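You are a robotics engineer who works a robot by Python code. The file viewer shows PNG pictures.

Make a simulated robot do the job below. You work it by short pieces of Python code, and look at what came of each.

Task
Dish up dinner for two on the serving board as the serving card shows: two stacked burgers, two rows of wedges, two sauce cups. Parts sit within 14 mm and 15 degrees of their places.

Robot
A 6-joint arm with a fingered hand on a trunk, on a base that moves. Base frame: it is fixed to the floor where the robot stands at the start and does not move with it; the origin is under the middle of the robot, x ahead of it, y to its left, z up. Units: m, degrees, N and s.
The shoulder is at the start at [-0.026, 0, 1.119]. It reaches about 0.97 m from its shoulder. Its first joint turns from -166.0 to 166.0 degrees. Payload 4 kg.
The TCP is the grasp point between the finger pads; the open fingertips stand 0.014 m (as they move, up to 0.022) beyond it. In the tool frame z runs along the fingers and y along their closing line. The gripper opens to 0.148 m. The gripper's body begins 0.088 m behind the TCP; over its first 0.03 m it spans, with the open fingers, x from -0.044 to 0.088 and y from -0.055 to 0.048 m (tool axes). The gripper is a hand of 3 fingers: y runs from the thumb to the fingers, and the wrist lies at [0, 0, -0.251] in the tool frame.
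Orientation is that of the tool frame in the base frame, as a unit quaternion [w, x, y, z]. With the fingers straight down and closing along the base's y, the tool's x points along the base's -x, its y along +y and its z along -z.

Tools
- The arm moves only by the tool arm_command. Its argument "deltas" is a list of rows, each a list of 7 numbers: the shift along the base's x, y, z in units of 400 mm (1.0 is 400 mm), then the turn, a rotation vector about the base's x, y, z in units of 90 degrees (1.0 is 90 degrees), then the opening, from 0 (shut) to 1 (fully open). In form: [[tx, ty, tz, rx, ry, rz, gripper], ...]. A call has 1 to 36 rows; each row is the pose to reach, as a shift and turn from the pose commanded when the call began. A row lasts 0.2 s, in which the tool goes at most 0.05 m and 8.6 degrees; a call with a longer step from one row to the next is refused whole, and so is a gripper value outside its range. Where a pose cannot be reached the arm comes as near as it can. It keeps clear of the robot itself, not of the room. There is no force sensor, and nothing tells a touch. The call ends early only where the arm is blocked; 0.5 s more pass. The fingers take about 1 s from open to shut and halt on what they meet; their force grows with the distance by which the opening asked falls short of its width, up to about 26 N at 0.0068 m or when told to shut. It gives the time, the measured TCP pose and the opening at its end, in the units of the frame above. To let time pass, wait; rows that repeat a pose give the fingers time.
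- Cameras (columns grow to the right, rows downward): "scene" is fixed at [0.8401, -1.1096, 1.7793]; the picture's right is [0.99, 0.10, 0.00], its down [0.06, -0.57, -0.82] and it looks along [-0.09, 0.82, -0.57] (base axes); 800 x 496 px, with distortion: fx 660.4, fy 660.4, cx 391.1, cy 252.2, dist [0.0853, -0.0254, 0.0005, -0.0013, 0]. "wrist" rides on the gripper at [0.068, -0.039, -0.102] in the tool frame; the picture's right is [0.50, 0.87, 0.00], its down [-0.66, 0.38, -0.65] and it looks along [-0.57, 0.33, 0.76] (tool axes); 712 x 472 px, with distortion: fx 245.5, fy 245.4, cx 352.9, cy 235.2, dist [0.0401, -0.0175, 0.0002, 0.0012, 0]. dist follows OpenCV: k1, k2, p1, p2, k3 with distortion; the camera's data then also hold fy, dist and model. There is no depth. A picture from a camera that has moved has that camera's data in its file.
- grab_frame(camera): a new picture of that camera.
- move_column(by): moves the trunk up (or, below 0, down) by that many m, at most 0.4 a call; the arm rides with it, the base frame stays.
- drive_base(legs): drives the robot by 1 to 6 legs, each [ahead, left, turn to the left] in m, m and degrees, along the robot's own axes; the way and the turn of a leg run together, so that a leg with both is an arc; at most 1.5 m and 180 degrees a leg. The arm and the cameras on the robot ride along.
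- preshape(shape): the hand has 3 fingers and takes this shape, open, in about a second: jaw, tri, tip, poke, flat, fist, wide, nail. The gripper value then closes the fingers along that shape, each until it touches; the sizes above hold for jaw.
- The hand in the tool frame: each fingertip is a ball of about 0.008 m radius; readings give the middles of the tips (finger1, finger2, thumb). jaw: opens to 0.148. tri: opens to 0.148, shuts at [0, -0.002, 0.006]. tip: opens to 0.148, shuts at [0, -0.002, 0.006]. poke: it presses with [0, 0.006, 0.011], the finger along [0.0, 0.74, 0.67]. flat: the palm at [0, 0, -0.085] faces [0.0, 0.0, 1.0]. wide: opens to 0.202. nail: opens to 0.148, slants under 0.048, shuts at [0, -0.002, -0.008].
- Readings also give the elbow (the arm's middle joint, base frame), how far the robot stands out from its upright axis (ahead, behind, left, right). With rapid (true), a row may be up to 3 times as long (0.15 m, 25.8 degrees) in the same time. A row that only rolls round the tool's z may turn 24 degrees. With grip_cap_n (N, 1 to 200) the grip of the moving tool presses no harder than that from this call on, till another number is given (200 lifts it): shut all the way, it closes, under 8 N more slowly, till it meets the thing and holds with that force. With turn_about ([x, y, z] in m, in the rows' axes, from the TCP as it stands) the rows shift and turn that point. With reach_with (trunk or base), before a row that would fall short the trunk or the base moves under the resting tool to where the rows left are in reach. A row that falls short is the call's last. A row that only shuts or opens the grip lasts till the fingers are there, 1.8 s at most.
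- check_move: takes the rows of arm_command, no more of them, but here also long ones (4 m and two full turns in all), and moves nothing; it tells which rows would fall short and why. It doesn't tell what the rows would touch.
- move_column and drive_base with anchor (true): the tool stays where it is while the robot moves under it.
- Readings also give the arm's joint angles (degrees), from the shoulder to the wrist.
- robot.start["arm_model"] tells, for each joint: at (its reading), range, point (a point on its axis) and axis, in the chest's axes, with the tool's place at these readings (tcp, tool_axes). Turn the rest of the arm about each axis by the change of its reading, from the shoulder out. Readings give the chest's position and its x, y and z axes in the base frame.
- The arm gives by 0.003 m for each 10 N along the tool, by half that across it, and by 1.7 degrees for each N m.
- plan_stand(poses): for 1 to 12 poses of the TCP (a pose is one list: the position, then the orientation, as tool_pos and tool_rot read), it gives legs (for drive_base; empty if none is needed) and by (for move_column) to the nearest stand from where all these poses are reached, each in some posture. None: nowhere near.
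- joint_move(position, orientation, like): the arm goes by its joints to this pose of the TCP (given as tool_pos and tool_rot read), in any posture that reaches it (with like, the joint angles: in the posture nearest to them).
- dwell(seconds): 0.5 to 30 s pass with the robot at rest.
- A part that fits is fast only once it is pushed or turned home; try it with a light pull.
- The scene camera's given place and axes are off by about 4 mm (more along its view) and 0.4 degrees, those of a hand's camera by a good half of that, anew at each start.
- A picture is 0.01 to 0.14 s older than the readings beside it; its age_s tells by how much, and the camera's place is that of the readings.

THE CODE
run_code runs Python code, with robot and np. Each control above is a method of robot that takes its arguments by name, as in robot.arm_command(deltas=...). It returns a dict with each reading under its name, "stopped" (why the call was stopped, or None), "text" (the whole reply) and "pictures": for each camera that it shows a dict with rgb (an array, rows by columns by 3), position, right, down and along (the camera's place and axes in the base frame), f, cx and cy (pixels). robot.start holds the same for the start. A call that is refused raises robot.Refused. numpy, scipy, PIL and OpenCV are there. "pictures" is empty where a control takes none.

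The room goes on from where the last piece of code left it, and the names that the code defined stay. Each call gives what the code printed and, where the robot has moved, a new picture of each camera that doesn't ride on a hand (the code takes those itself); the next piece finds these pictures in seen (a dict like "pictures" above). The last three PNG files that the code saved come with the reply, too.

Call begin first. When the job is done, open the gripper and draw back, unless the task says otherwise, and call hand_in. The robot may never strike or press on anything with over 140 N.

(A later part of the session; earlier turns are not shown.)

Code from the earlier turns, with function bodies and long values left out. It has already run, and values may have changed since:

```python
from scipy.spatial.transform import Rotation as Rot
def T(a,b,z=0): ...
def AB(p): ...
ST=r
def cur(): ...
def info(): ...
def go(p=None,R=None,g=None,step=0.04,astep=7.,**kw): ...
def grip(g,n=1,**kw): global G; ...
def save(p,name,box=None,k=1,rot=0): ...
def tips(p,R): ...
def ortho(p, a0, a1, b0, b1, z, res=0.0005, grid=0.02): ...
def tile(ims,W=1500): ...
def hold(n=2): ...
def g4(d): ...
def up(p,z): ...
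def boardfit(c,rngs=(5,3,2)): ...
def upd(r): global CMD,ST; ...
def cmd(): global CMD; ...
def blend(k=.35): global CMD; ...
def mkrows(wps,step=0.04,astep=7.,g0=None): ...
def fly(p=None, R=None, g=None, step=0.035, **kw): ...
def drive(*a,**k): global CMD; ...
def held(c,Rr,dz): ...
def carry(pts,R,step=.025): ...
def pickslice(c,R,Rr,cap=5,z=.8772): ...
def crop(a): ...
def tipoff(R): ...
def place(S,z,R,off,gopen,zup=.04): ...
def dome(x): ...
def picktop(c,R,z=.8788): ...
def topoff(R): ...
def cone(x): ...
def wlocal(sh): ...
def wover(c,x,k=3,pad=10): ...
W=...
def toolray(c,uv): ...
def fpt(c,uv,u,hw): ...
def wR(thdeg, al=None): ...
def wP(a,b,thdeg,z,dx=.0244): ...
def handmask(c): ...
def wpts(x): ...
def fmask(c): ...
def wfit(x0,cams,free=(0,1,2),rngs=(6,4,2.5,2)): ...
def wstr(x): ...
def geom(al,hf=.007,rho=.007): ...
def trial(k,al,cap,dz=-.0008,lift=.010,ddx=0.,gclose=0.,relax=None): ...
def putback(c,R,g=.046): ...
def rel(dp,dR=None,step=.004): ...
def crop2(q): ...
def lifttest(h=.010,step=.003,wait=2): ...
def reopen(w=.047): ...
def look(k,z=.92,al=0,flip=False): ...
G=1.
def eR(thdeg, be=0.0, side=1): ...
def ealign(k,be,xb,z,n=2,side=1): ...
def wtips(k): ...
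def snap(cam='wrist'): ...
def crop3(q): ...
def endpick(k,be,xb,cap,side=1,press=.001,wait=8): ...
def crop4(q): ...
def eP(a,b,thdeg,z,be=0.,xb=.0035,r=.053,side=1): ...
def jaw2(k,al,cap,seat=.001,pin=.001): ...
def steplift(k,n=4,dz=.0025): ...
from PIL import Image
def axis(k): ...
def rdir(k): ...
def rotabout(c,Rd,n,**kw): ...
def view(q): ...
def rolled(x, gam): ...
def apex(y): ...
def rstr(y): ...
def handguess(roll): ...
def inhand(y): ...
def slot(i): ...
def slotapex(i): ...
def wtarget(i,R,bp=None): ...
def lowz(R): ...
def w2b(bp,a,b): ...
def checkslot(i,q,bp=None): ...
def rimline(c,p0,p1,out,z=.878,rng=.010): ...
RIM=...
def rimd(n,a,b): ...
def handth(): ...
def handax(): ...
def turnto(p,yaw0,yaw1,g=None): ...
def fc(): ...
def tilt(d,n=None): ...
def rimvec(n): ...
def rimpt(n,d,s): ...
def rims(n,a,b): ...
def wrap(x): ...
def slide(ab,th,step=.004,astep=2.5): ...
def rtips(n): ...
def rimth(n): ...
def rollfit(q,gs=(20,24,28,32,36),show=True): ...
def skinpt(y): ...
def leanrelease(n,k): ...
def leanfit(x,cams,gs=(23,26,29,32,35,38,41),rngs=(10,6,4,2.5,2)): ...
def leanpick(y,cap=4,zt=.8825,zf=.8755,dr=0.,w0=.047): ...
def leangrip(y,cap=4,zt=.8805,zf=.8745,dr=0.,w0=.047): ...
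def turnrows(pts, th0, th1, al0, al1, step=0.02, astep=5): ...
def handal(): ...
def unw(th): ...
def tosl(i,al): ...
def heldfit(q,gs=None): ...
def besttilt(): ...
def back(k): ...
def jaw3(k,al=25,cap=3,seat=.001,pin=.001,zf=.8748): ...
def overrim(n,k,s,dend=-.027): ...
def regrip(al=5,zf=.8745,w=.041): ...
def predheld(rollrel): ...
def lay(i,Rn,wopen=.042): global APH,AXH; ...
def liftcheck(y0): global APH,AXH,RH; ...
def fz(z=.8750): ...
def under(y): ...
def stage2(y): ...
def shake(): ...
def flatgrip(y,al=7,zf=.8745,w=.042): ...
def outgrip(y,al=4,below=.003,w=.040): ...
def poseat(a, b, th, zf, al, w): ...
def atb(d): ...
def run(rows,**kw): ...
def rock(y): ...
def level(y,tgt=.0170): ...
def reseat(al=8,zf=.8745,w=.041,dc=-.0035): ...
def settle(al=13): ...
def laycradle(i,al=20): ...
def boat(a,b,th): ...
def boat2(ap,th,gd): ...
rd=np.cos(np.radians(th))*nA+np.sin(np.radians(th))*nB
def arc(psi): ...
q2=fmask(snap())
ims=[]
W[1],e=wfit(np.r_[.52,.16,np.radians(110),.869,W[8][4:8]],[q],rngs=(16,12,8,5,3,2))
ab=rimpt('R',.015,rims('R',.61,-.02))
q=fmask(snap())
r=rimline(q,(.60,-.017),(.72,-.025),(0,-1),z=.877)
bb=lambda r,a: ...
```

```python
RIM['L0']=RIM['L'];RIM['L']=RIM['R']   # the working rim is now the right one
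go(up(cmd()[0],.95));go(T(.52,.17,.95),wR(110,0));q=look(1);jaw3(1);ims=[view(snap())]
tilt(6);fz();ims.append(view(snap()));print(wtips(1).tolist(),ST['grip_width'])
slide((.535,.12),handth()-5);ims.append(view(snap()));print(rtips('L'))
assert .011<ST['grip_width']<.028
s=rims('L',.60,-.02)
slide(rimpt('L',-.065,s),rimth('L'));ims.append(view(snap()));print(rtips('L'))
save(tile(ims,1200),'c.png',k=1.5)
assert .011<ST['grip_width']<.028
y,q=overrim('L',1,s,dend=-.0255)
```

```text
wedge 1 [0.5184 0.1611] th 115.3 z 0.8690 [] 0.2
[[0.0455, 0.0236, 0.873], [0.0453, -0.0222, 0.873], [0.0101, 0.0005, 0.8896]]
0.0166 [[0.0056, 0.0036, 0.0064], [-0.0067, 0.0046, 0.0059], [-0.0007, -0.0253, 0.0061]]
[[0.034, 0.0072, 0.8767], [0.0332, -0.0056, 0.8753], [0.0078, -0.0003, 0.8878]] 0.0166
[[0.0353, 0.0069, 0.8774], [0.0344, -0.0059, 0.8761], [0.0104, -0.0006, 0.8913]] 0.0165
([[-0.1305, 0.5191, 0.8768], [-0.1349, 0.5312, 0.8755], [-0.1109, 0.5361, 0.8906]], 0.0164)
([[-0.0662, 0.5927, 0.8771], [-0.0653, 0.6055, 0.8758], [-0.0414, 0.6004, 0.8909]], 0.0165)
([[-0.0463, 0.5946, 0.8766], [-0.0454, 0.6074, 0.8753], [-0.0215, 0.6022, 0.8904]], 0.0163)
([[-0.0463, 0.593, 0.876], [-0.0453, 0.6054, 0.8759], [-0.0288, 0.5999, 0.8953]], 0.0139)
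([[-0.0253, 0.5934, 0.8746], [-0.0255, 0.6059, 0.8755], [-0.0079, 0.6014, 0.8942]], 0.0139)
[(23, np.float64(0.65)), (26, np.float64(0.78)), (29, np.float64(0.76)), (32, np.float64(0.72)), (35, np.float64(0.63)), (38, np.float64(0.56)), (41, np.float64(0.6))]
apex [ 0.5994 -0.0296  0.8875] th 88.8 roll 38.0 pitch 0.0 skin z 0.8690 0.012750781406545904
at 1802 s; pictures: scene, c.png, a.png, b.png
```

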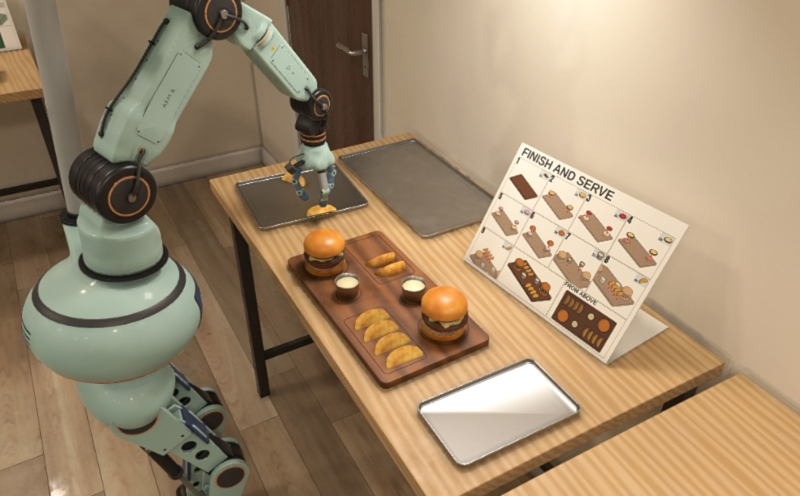

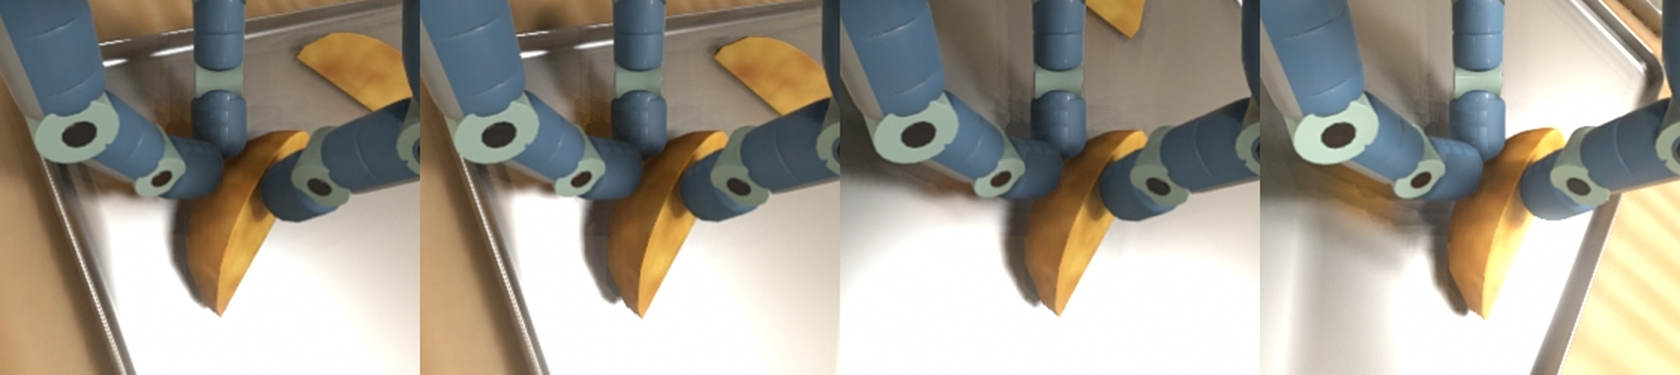

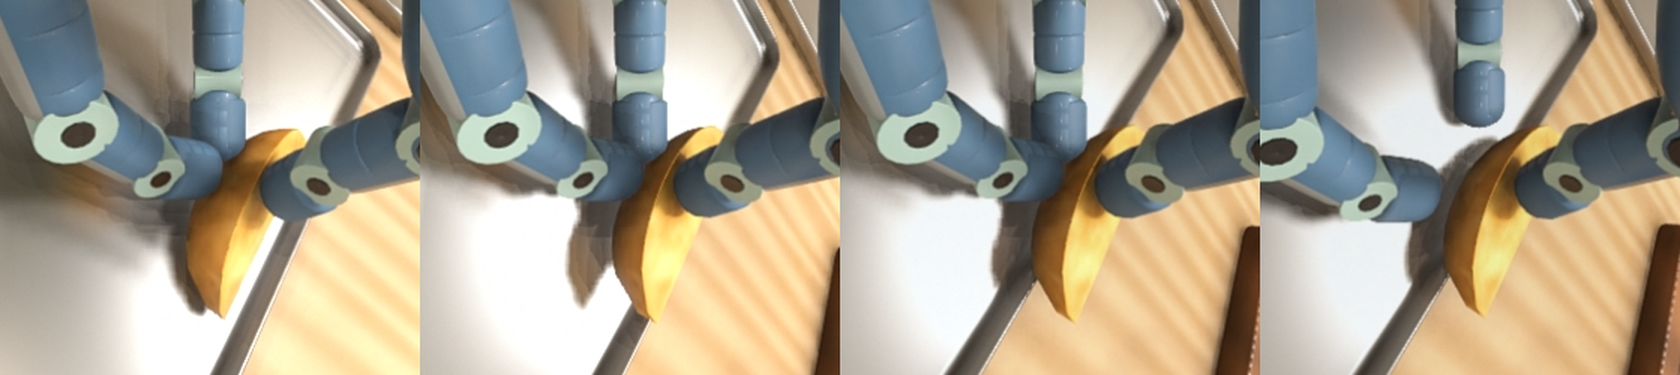

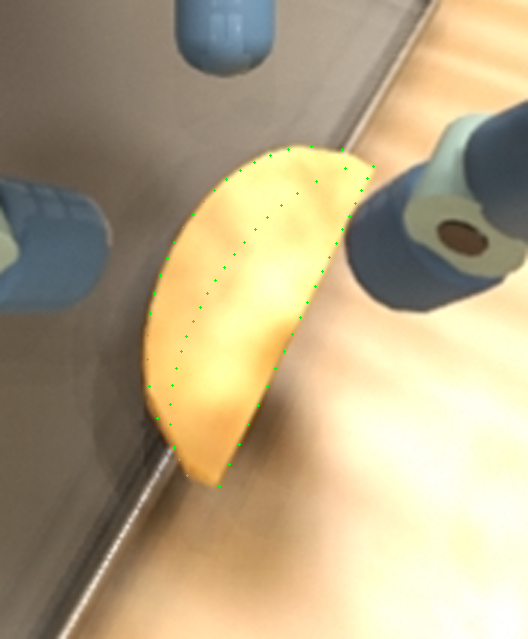

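```python
y=rock(y);y=level(y);y=reseat()
```

```text
dr -0.0014519504363939457
[[0.5745, 0.0067, 0.8722], [0.6287, 0.0036, 0.8724], [0.5989, -0.0414, 0.8803]]
0.0241 [[0.0143, 0.0081, 0.0037], [-0.0133, 0.0082, 0.0041], [-0.0005, -0.017, 0.0049]] [[0.5875, -0.0014, 0.8757], [0.6151, -0.003, 0.8754], [0.6008, -0.0272, 0.8785]]
[(5, 0.18), (28, 0.24), (-2, 0.22)] apex [ 0.5995 -0.0266  0.8884] th 88.4 roll 5.0 pitch 0.0 skin z 0.8857
under 0.010171239303507495 apex rimd 0.009701226273543813
[(30, 0.16), (13, 0.18)] apex [ 0.5976 -0.0324  0.8959] th 89.5 roll 30.2 pitch 0.0 skin z 0.8808
rimd 0.01566084405020751 under 0.0022626364727084125 ([[-0.0077, 0.5865, 0.8791], [-0.0079, 0.6126, 0.8779], [0.0152, 0.6004, 0.8815]], 0.0199)
[(48, 0.23), (45, 0.2)] apex [ 0.6022 -0.0315  0.8917] th 87.5 roll 44.8 pitch 0.0 skin z 0.8705
rimd 0.014480304822470657 under -0.010187617987744924 ([[-0.0076, 0.5899, 0.8813], [-0.0078, 0.6147, 0.8802], [0.0137, 0.6018, 0.8837]], 0.0172)
[(49, 0.14), (49, 0.24)] apex [ 0.6003 -0.033   0.8956] th 87.6 roll 49.2 pitch 0.0 skin z 0.8729
rimd 0.016005199564376547 under -0.00929282646378049 ([[-0.0062, 0.5893, 0.8832], [-0.0058, 0.6131, 0.8812], [0.0151, 0.6012, 0.8856]], 0.0177)
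([[-0.0172, 0.5766, 0.8751], [-0.018, 0.6246, 0.8755], [0.0255, 0.6006, 0.8812]], 0.0417)
[(-35, 0.25), (-33, 0.24), (-21, 0.26), (-19, 0.27)] apex [ 0.5908 -0.0376  0.8891] th 104.3 roll -33.4 pitch 0.0 skin z 0.9056
rimd 0.02120279661138327 under 0.03029168154145656
at 1820 s; pictures: scene, a.png, b.png
```

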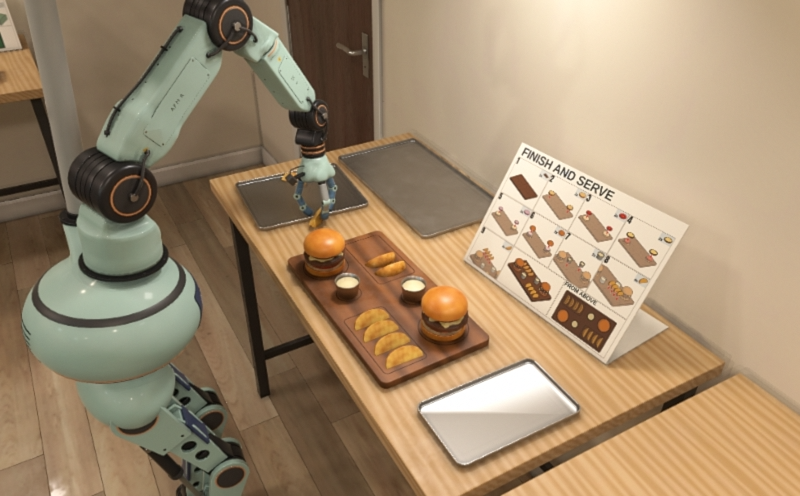

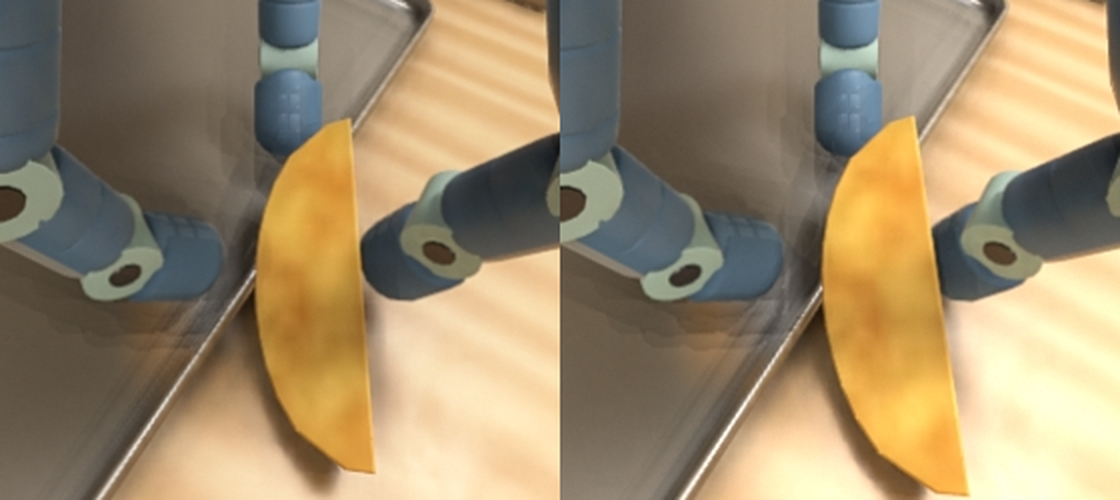

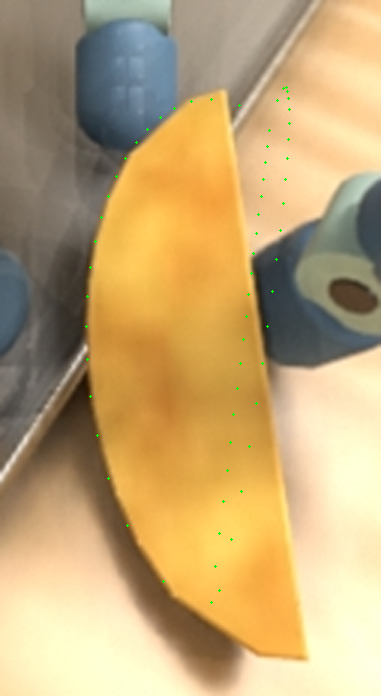

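```python
rel(rimvec('L')*.002,step=.002);rel([0,0,.05],step=.005);fly(T(.58,-.04,.955),wR(110,0),g=g4(.07));q=fmask(snap())
save(ortho(q,.50,.66,-.11,.02,.892,res=.0002,grid=.01),'a.png')
Image.fromarray(q['rgb'][::-1,::-1]).resize((1424,944),Image.LANCZOS).save('w.png')
```

```text
at 1825 s; pictures: scene, a.png, w.png
```

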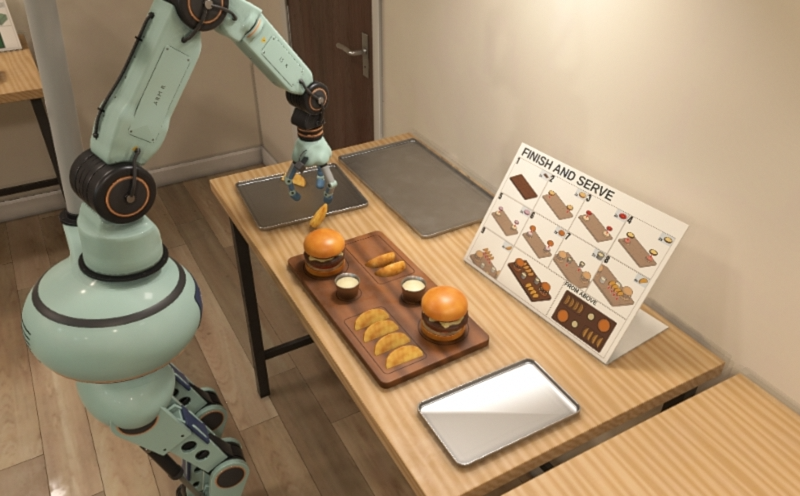

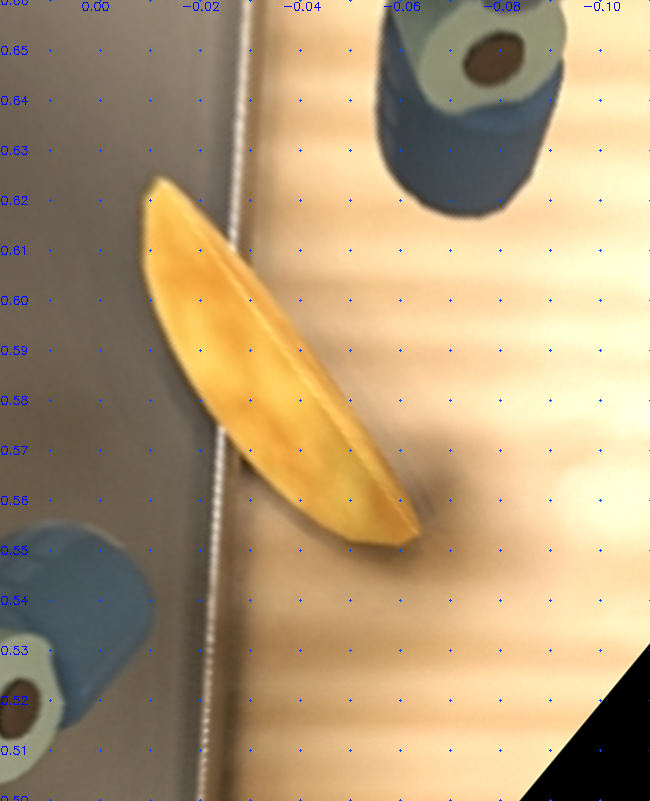

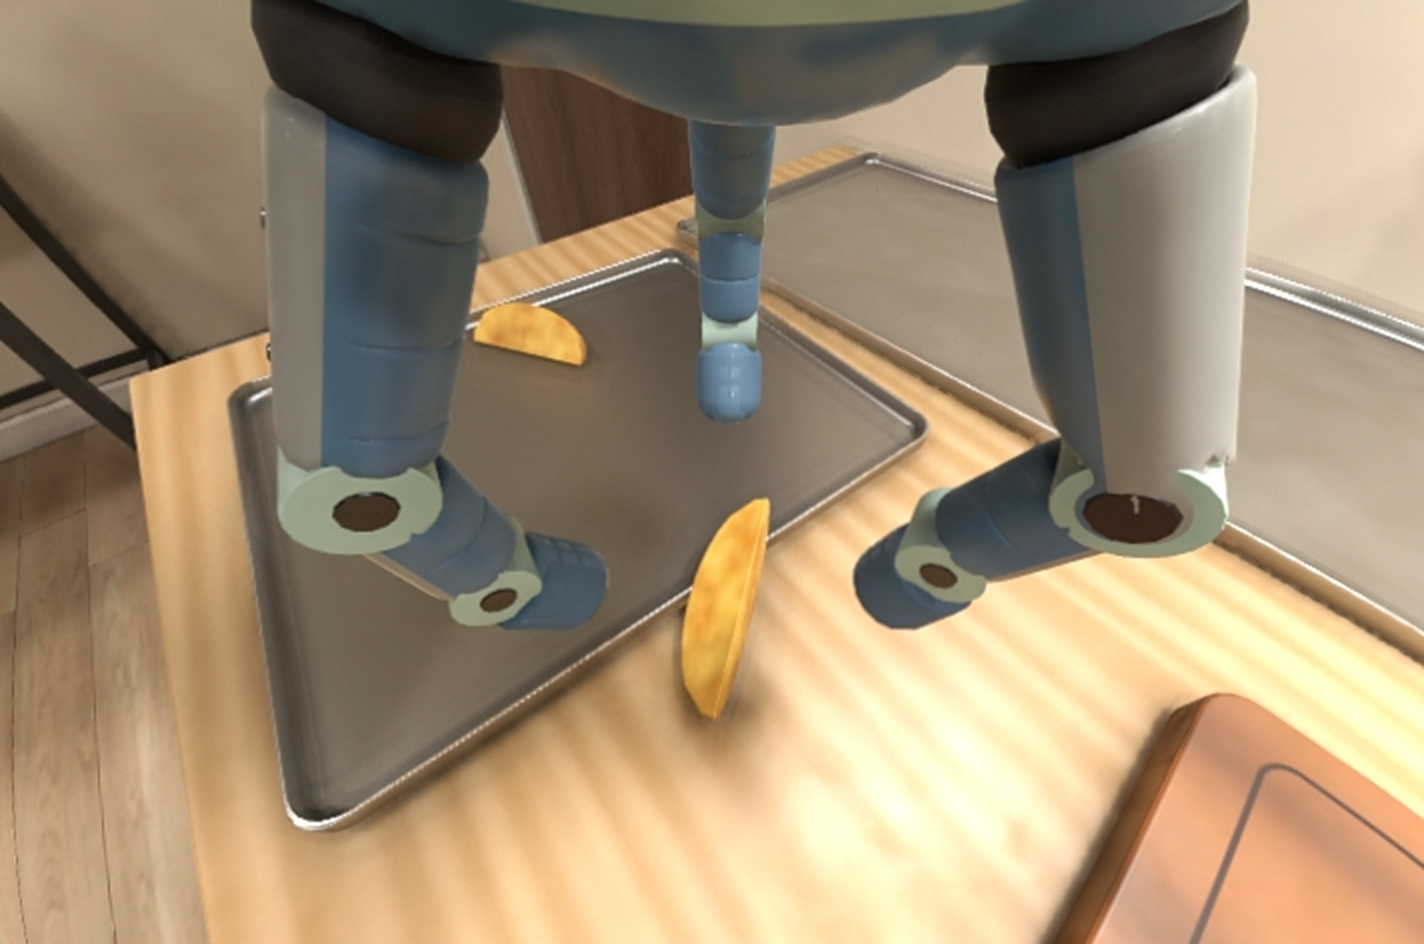

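```python
qa=q
run(turnrows([T(.585,-.035,.975)],unw(handth()),-54,0,0,step=.03,astep=7));fly(T(.59,-.045,.955),wR(-54,0),g=g4(.06));qb=fmask(snap())
res=[]
for gd in (100,115,130):
    x=boat2([.585,-.038],np.radians(-54),gd);x[3]+=.007
    y2,e2=wfit(x,[qa,qb],free=(0,1,2,3,8,9),rngs=(14,10,6,4,3,2));print(rstr(y2),round(e2,2));res.append((e2,y2))
y=min(res,key=lambda o:o[0])[1]
save(tile([wover(qa,y,k=4,pad=30),wover(qb,y,k=4,pad=30)]),'b.png')
```

```text
apex [ 0.5872 -0.0384  0.8951] th -55.3 roll 138.0 pitch 17.7 skin z 0.8750 0.28
apex [ 0.5872 -0.0383  0.8954] th -55.3 roll 137.1 pitch 17.6 skin z 0.8749 0.37
apex [ 0.5872 -0.0383  0.8955] th -55.3 roll 136.8 pitch 17.6 skin z 0.8750 0.45
at 1832 s; pictures: scene, b.png
```

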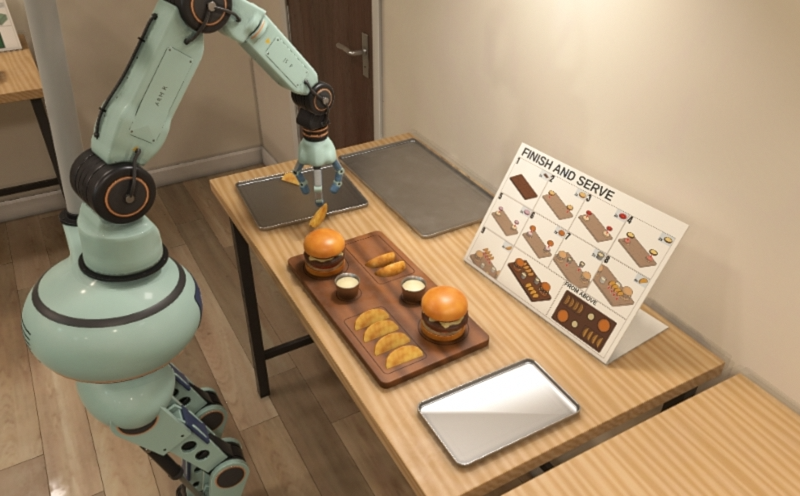

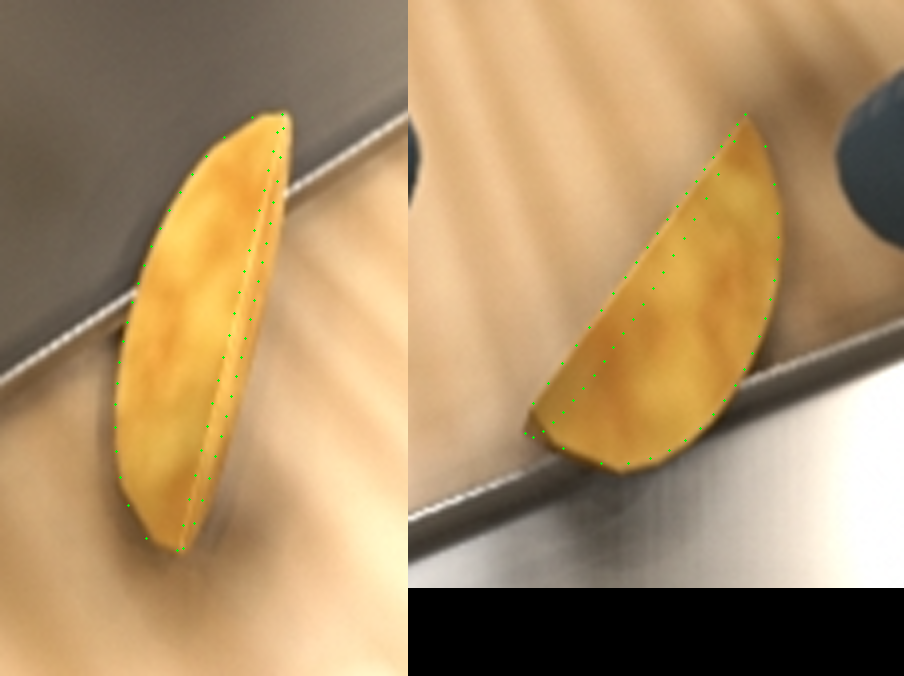

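```python
run(turnrows([T(.585,-.035,.975)],-54,130,0,0,step=.03,astep=7))
d=np.array([np.cos(np.radians(125)),np.sin(np.radians(125))]);ctr=np.array([.5872,-.0383])+d*.0150
c,R=poseat(*ctr,130,.8845,0,.044)
fly(up(c,.93),R,g=g4(.044),step=.012);fly(up(c,.905),R,step=.006);ims=[view(snap())];go(c,R,step=.003);hold(2);ims.append(view(snap()))
grip(g4(.036),n=3);ims.append(view(snap()));print(AB(tips(*cur())).round(4).tolist())
for i in range(3):
    rel(T(.002,-.014,0),step=.002);hold(2);ims.append(view(snap()))
print(AB(tips(*cur())).round(4).tolist())
save(tile(ims,900),'a.png',k=1.8)
```

```text
[[0.5551, -0.0306, 0.8843], [0.5873, -0.0032, 0.8848], [0.5966, -0.0463, 0.8847]]
[[0.5611, -0.0718, 0.8852], [0.5955, -0.0437, 0.8853], [0.6026, -0.0874, 0.8856]]
at 1852 s; pictures: scene, a.png
```

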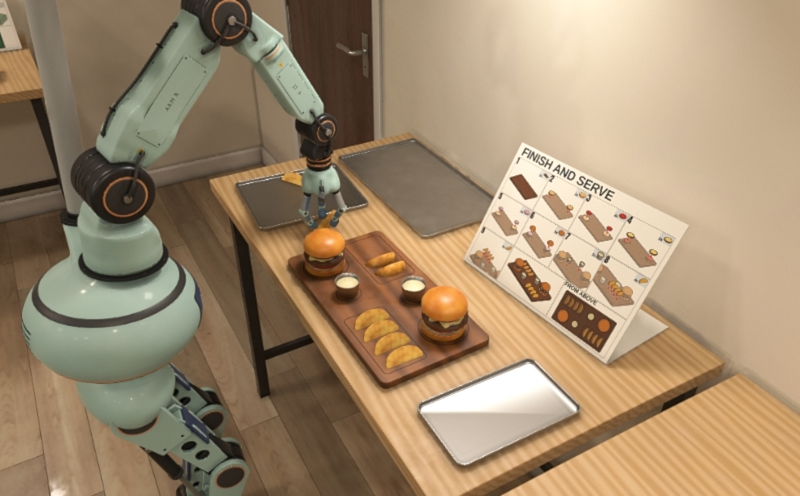

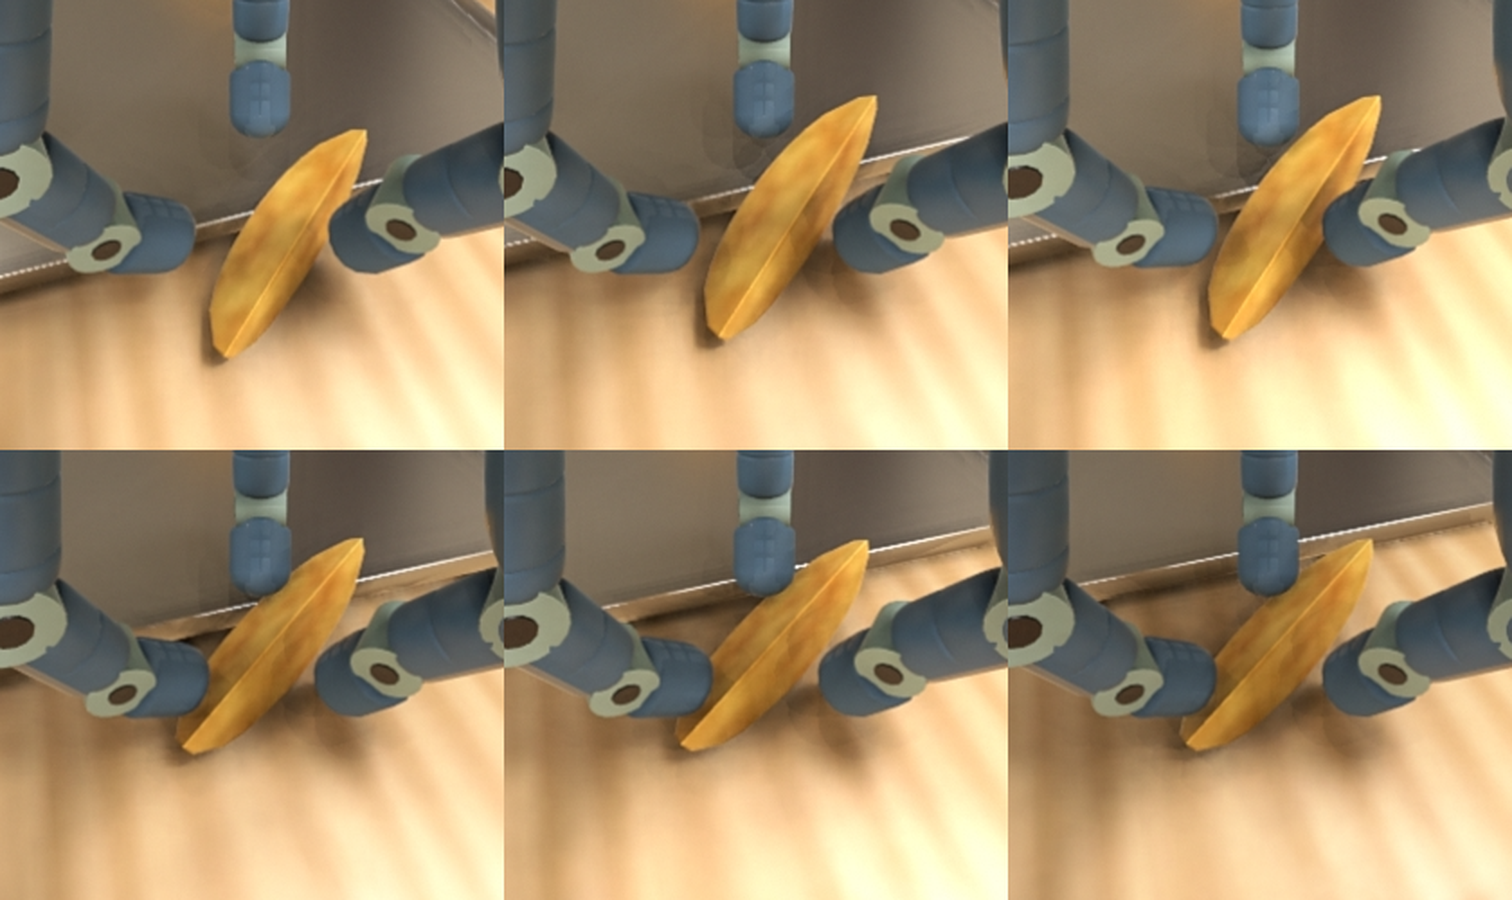

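```python
grip(g4(.046),n=3);qa=fmask(snap());rel([0,0,.045],step=.007);hold(2);qb=fmask(snap())
res=[]
for gd in (108,115,122):
    x=boat2([.586,-.068],np.radians(127),gd);x[3]-=.003
    y2,e2=wfit(x,[qa,qb],free=(0,1,2,3,8,9),rngs=(14,10,6,4,3,2));print(rstr(y2),round(e2,2));res.append((e2,y2))
y=min(res,key=lambda o:o[0])[1]
save(tile([wover(qa,y,k=4,pad=30),wover(qb,y,k=4,pad=30)]),'b.png')
```

```text
apex [ 0.5905 -0.0622  0.8973] th 131.6 roll 120.6 pitch 5.4 skin z 0.8715 0.38
apex [ 0.5905 -0.0622  0.8973] th 131.6 roll 120.6 pitch 5.4 skin z 0.8715 0.38
apex [ 0.5905 -0.0622  0.8973] th 131.6 roll 120.5 pitch 5.4 skin z 0.8715 0.3
at 1855 s; pictures: scene, b.png
```

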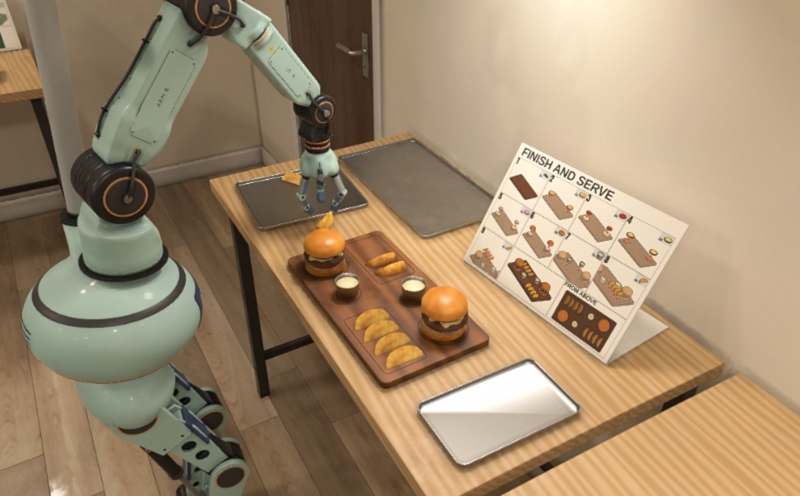

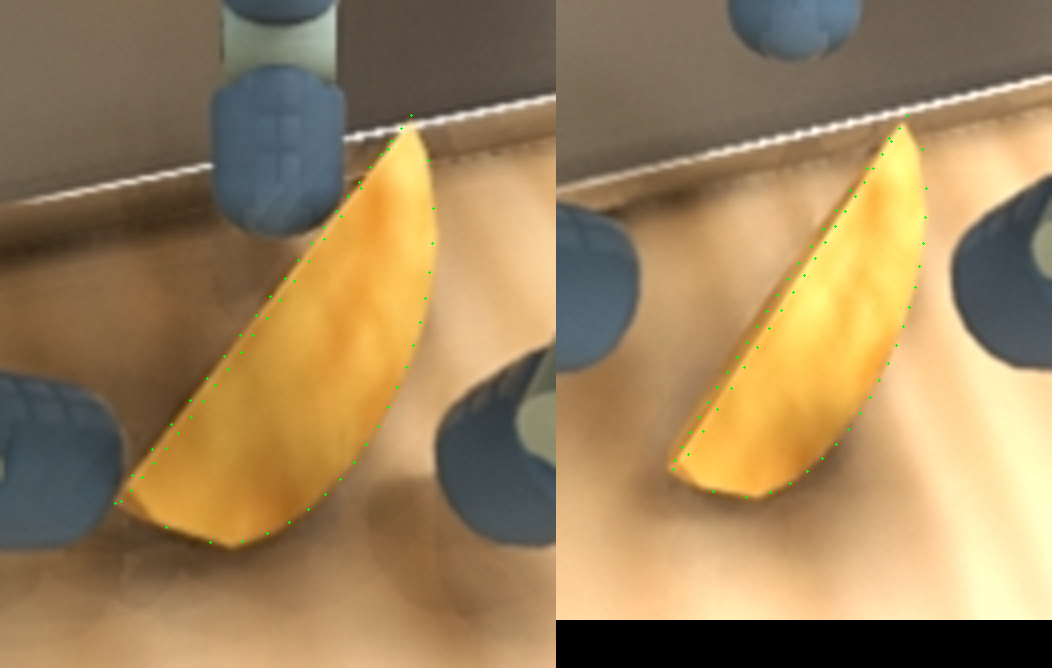

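```python
ap=apex(y);th=np.degrees(y[2])-180
run(turnrows([T(.59,-.065,.95)],130,th,0,0,step=.03,astep=7));hold(2)
def mirror(y):  # the same boat, described from its other side
    ap=apex(y);g=np.radians(230)-y[8];t=y[2]-np.pi;d=.015*(1-np.cos(g));return np.r_[ap[0]-d*np.cos(t),ap[1]-d*np.sin(t),t,ap[2]-.015*np.sin(g),y[4:8],g,-y[9]]
qc=fmask(snap());y,e=wfit(mirror(y),[qc],free=(0,1,2),rngs=(8,6,4,3,2));print(rstr(y),e)
ap=apex(y);th=np.degrees(y[2]);d=np.array([np.cos(y[2]),np.sin(y[2])])
c,R=poseat(*(ap[:2]+d*.0068),th,.8725,12,.042)
fly(up(c,.915),R,g=g4(.042),step=.012);fly(up(c,c[2]+.008),R,step=.005);c=c+np.clip(up(c,c[2]+.008)-cur()[0],-.0015,.0015);go(c,R,step=.002);hold(2)
for i in range(4):
    lag=cur()[0]-cmd()[0];print(AB(tips(*cur()))[:,2].round(4),lag.round(4),ST['fingertips'])
    if lag[2]>.0013 or tips(*cur())[:2,2].mean()<.8703: break
    rel([0,0,-.001]);hold(2)
save(tile([wover(qc,y,k=3,pad=30),view(snap())]),'b.png',k=2)
```

```text
apex [ 0.59   -0.0573  0.8973] th -49.8 roll 109.5 pitch -5.4 skin z 0.8690 0.7520198978603548
[0.8735 0.8728 0.8825] [ 0.0008 -0.0015  0.0002] [[0.0255, 0.0139, 0.0056], [-0.025, 0.0152, 0.0061], [-0.0003, -0.0296, 0.006]]
[0.872  0.8713 0.881 ] [ 0.0005 -0.0008 -0.0003] [[0.0255, 0.0139, 0.0056], [-0.025, 0.0152, 0.0061], [-0.0003, -0.0296, 0.006]]
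[0.872  0.8713 0.881 ] [ 0.0007 -0.0003  0.0007] [[0.0255, 0.0139, 0.0056], [-0.025, 0.0152, 0.0061], [-0.0003, -0.0296, 0.006]]
[0.8703 0.8696 0.8793] [-0.0004 -0.0004  0.    ] [[0.0255, 0.0139, 0.0056], [-0.025, 0.0152, 0.0061], [-0.0003, -0.0296, 0.006]]
at 1870 s; pictures: scene, b.png
```

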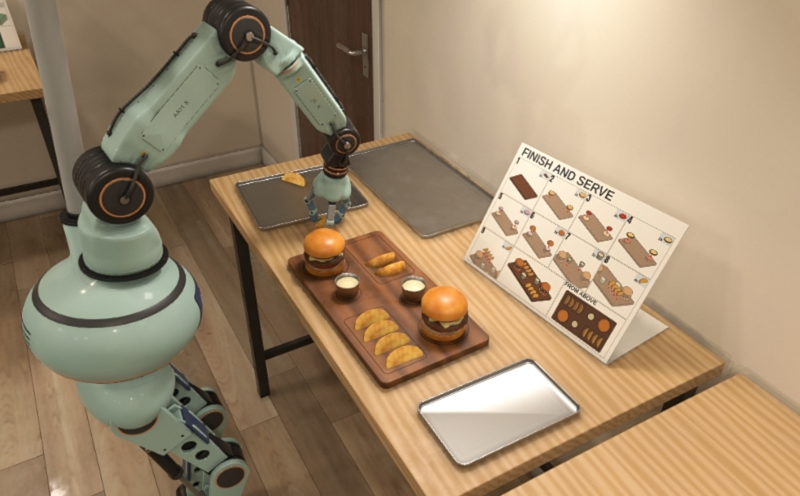

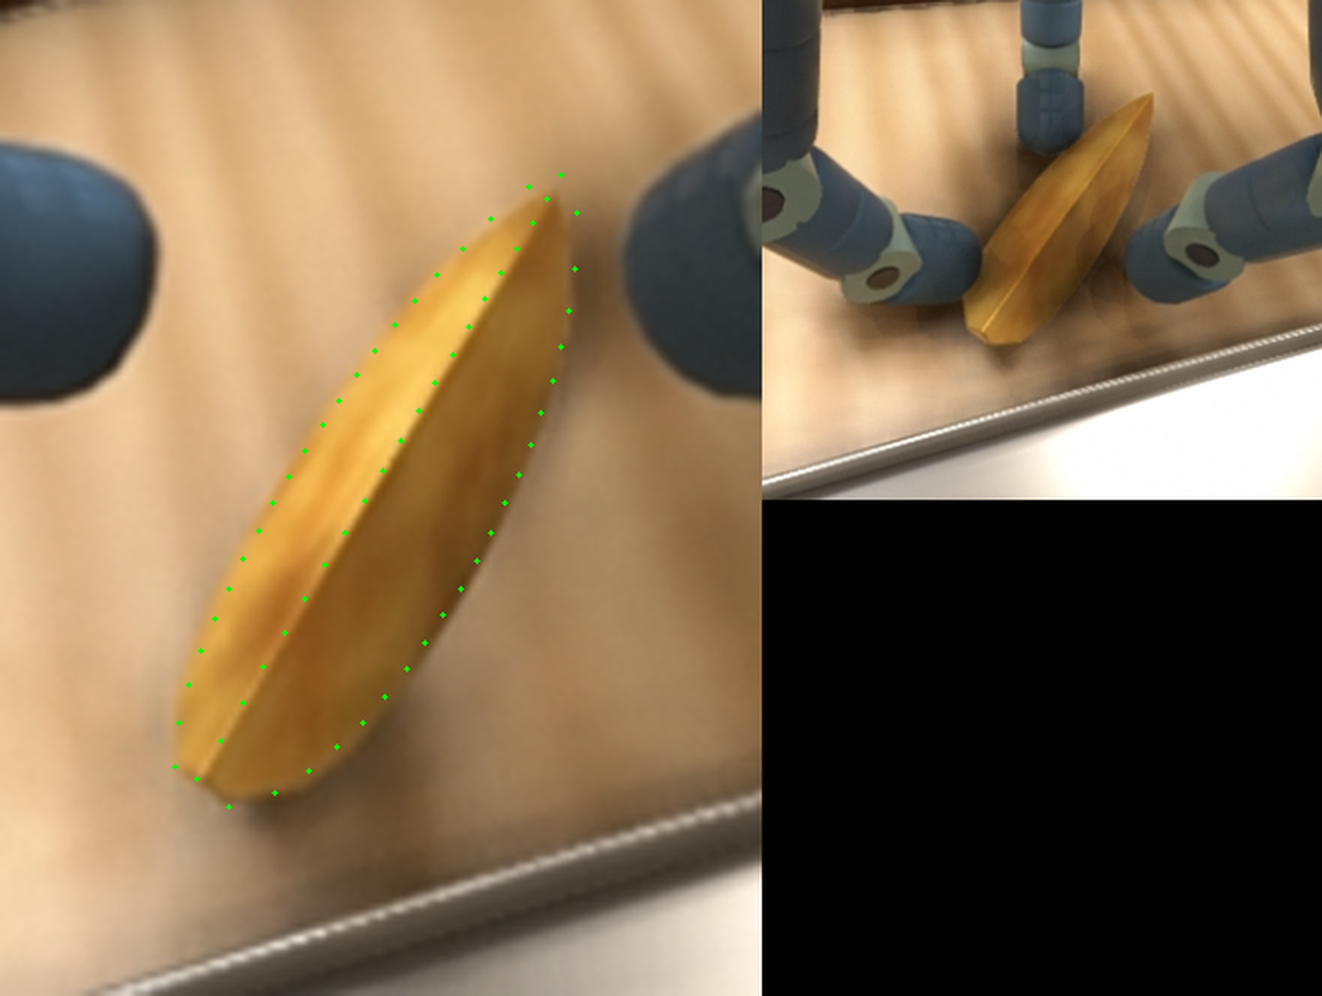

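```python
qd=fmask(snap());y,e=wfit(y,[qc,qd],free=(0,1,2,3,8,9),rngs=(8,6,4,3,2));print(rstr(y),e)
for i in range(4):
    rel([0,0,-.001]);hold(2);lag=cur()[0]-cmd()[0];print(AB(tips(*cur()))[:,2].round(4),lag.round(4),ST['fingertips'])
    if lag[2]>.0013 or min(f[2] for f in ST['fingertips'][:2])<.0045: break
def tipsw(y):
    ap=apex(y);t=AB(tips(*cur()))-ap;c_,s_=np.cos(y[2]),np.sin(y[2]);return np.round(np.c_[t[:,:2]@[c_,s_],t[:,:2]@[-s_,c_],t[:,2]],4).tolist()
print(tipsw(y))
save(tile([wover(qc,y,k=3,pad=30),wover(qd,y,k=3,pad=30)]),'b.png',k=1.5)
```

```text
apex [ 0.5924 -0.0555  0.9003] th -50.8 roll 111.5 pitch 0.3 skin z 0.8724 0.46491598125952277
[0.8701 0.8705 0.879 ] [ 0.0006 -0.0006  0.0008] [[0.0255, 0.0139, 0.0056], [-0.0259, 0.0148, 0.0051], [-0.0003, -0.0296, 0.006]]
[0.8696 0.869  0.8783] [0.0013 0.0001 0.0012] [[0.0255, 0.0139, 0.0056], [-0.0252, 0.0137, 0.0063], [-0.0003, -0.0296, 0.006]]
[0.8697 0.8686 0.8784] [ 0.0008 -0.0001  0.0023] [[0.0255, 0.0139, 0.0056], [-0.0238, 0.0135, 0.0068], [-0.0003, -0.0296, 0.006]]
[[0.0202, 0.0229, -0.0306], [0.0201, -0.0264, -0.0316], [-0.0222, -0.0034, -0.0218]]
at 1873 s; pictures: scene, b.png
```

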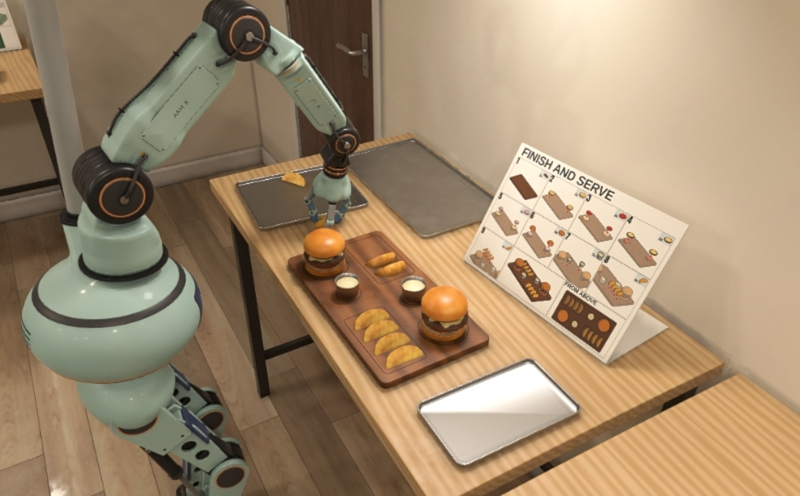

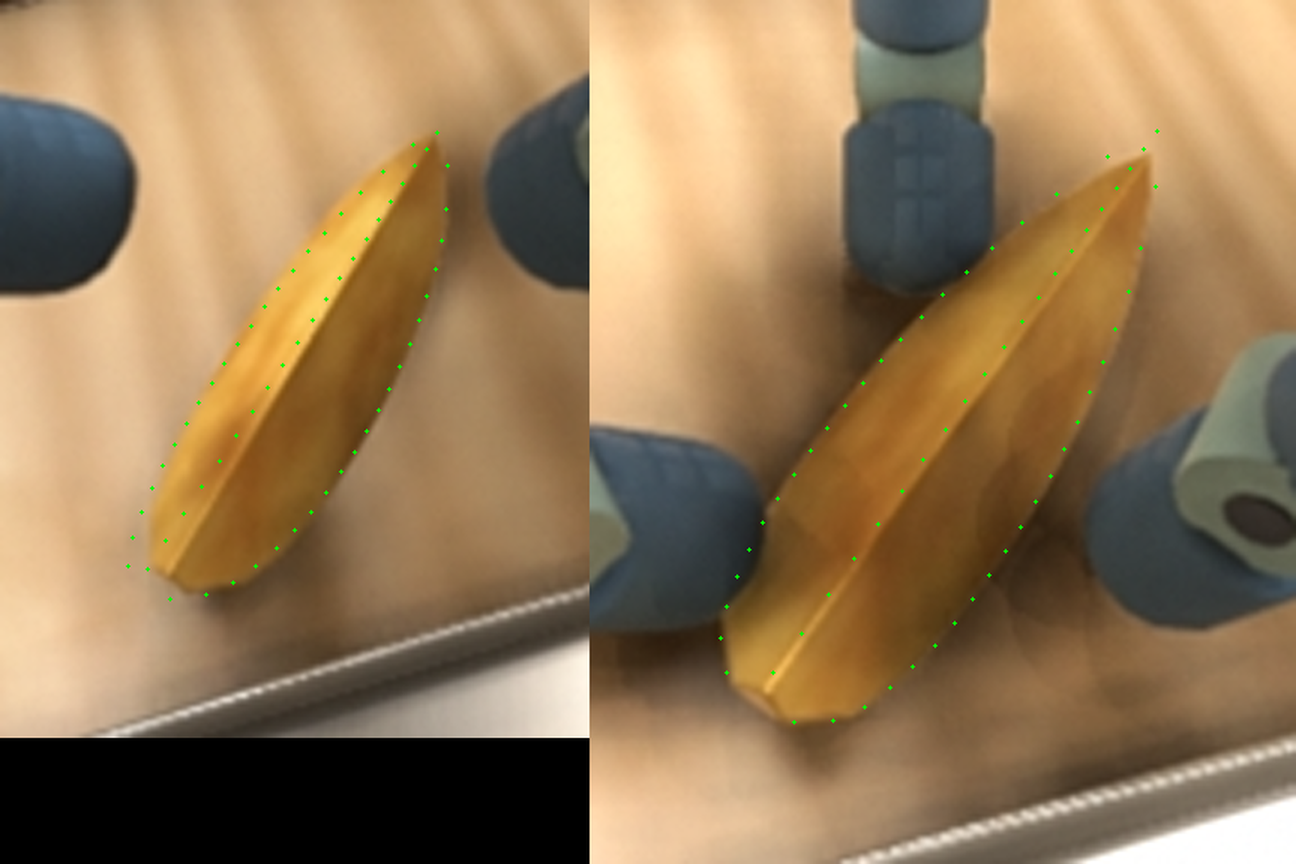

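```python
rel([0,0,.0028],step=.002);hold(2);print(AB(tips(*cur()))[:,2].round(4));ims=[view(snap())]
grip(g4(.034),n=2,grip_cap_n=4);grip(0,n=1);hold(8);ims.append(view(snap()));print(ST['grip_width'],ST['fingertips'])
for h in (.003,.006):
    rel([0,0,h],step=.0015);hold(2);ims.append(view(snap()));print(ST['grip_width'],ST['fingertips'])
upd(robot.dwell(seconds=3));q=fmask(snap());ims.append(view(q));print(ST['grip_width'],ST['fingertips'])
save(tile(ims,900),'a.png',k=1.8)
```

```text
[0.8705 0.8708 0.88  ]
0.0168 [[0.0122, 0.0077, 0.0072], [-0.0104, 0.008, 0.0056], [0.0001, -0.0222, 0.0073]]
0.0168 [[0.0122, 0.0077, 0.0072], [-0.0104, 0.008, 0.0056], [0.0001, -0.0222, 0.0073]]
0.0168 [[0.0122, 0.0077, 0.0072], [-0.0104, 0.008, 0.0056], [0.0001, -0.0222, 0.0073]]
0.0168 [[0.0122, 0.0077, 0.0072], [-0.0104, 0.008, 0.0056], [0.0001, -0.0222, 0.0073]]
at 1885 s; pictures: scene, a.png
```

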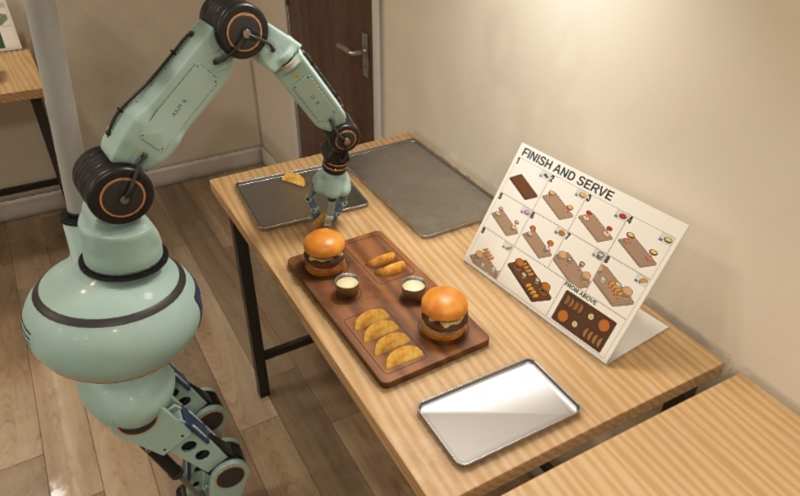

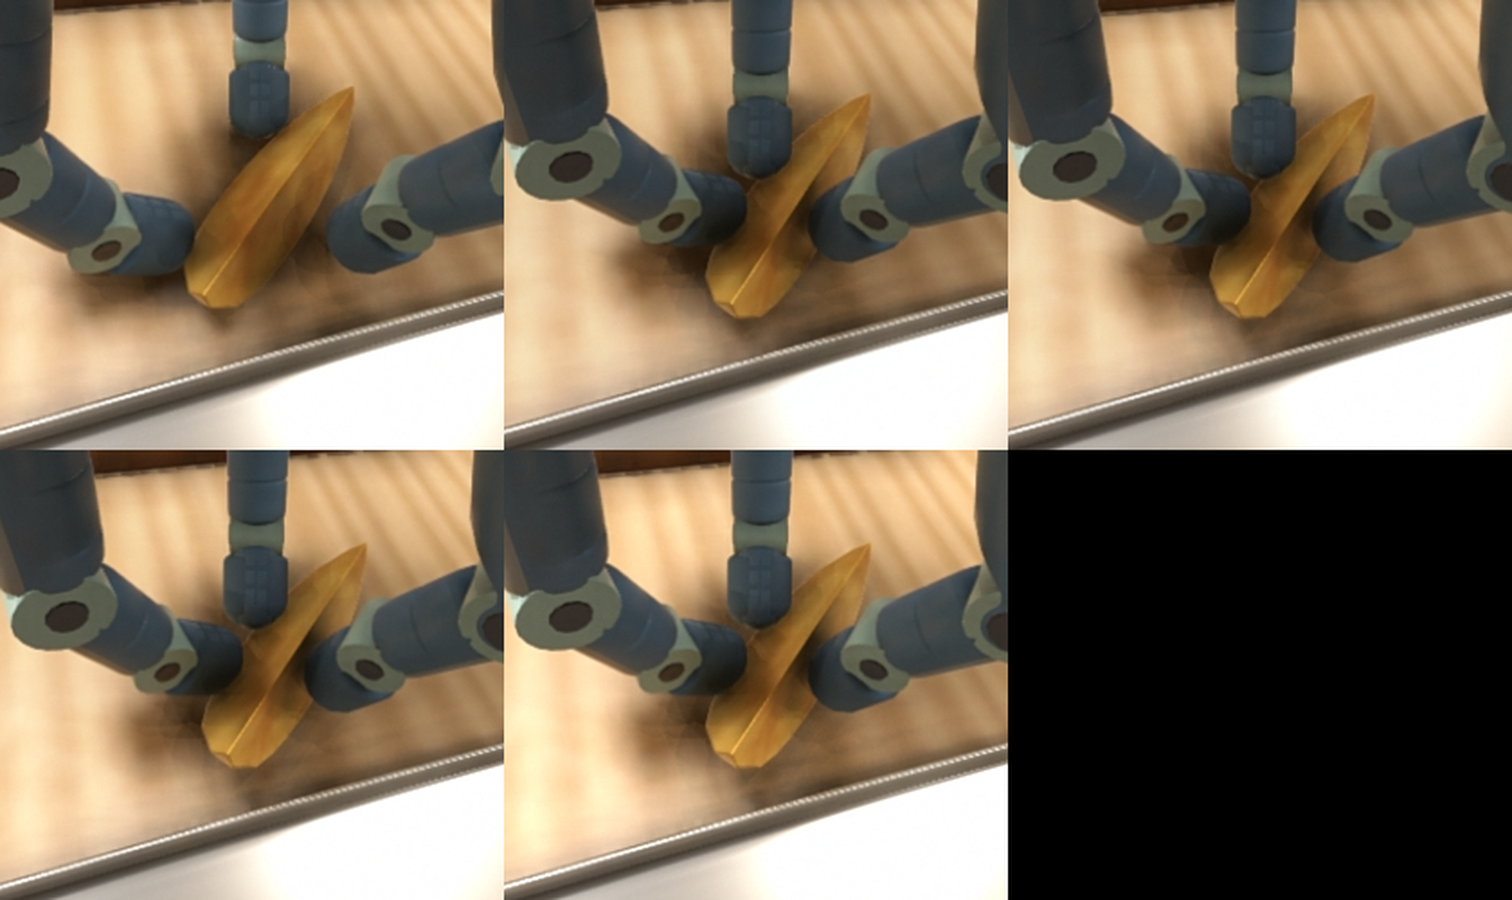

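```python
def boatheld(q,gs=(100,110,120)):
    p,R=cur();res=[]
    for g in gs:
        A=np.radians(g-12);apx=np.array([0,-.007,-.013]);ap=AB(p+R.apply(apx));t=np.radians(handth());gg=np.radians(g-12+handal());d=.015*(1-np.cos(gg))
        x=np.r_[ap[0]-d*np.cos(t),ap[1]-d*np.sin(t),t,ap[2]-.015*np.sin(gg),W[8][4:8],gg,0.]
        try: y2,e2=wfit(x,[q],free=(0,1,2,3,8,9),rngs=(12,8,6,4,3,2));res.append((e2,y2));print(rstr(y2),round(e2,2),(inhand(y2)[0]*1000).round(1))
        except ValueError: pass
    return min(res,key=lambda o:o[0])[1]
rel([0,0,.016],step=.003);p=cmd()[0]
run(turnrows([up(T(.61,.04,0),p[2])],handth(),-88.15,12,12,step=.008,astep=3));hold(2)
q=fmask(snap());y=boatheld(q);ims=[wover(q,y,k=3,pad=30)];print(ST['grip_width'],ST['fingertips'])
c=tips(*cmd())[2];rotabout(c,Rot.from_rotvec(handax()*np.radians(-57)),19);hold(2);print(handal(),ST['grip_width'],ST['fingertips']);info()
p,R=cmd();run([(p+[0,0,.02],R,G),(p,R,G),(p+[0,0,.02],R,G),(p,R,G)]);hold(2);print(ST['grip_width'],ST['fingertips'])
q=fmask(snap());y=boatheld(q);ims.append(wover(q,y,k=3,pad=30));print(AB(tips(*cur())).round(4))
save(tile(ims),'b.png',k=1.5)
```

```text
apex [0.612  0.0514 0.923 ] th -88.6 roll 110.8 pitch 4.0 skin z 0.8950 0.3 [  2.2 -16.3 -16.1]
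apex [0.6125 0.0521 0.9248] th -88.6 roll 109.0 pitch 4.1 skin z 0.8964 0.22 [  2.8 -17.4 -17.6]
apex [0.612  0.0514 0.9231] th -88.6 roll 110.8 pitch 4.0 skin z 0.8950 0.23 [  2.2 -16.3 -16.2]
0.0169 [[0.0113, 0.0077, 0.0067], [-0.0104, 0.008, 0.0056], [0.0001, -0.0222, 0.0073]]
-45.00000000000003 0.0169 [[0.0111, 0.008, 0.0061], [-0.0104, 0.008, 0.0056], [0.0001, -0.0222, 0.0073]]
t 1894.5 tcpAB [0.6101 0.0533 0.9214] rot [  39.6   23.5 -169.8] w 0.0169 J [-39.2, 53.6, 0.0, 76.8, -37.9, 80.4, 147.2] base [ 0.15  -0.158] -0.3
0.0169 [[0.0111, 0.008, 0.0061], [-0.0104, 0.008, 0.0056], [0.0001, -0.0222, 0.0073]]
apex [0.6228 0.1012 0.936 ] th -70.2 roll 29.5 pitch 11.0 skin z 0.9212 0.17 [ 13.8 -23.9 -44.5]
apex [0.6068 0.0645 0.9138] th -110.3 roll 28.8 pitch -12.4 skin z 0.8994 0.18 [ -3.1 -13.9  -3.1]
apex [0.607  0.0653 0.9143] th -109.6 roll 30.5 pitch -12.1 skin z 0.8991 0.17 [ -2.9 -14.1  -4.1]
[[0.6216 0.0429 0.9227]
 [0.6001 0.0427 0.9231]
 [0.6101 0.0631 0.9005]]
at 1896 s; pictures: scene, b.png
```

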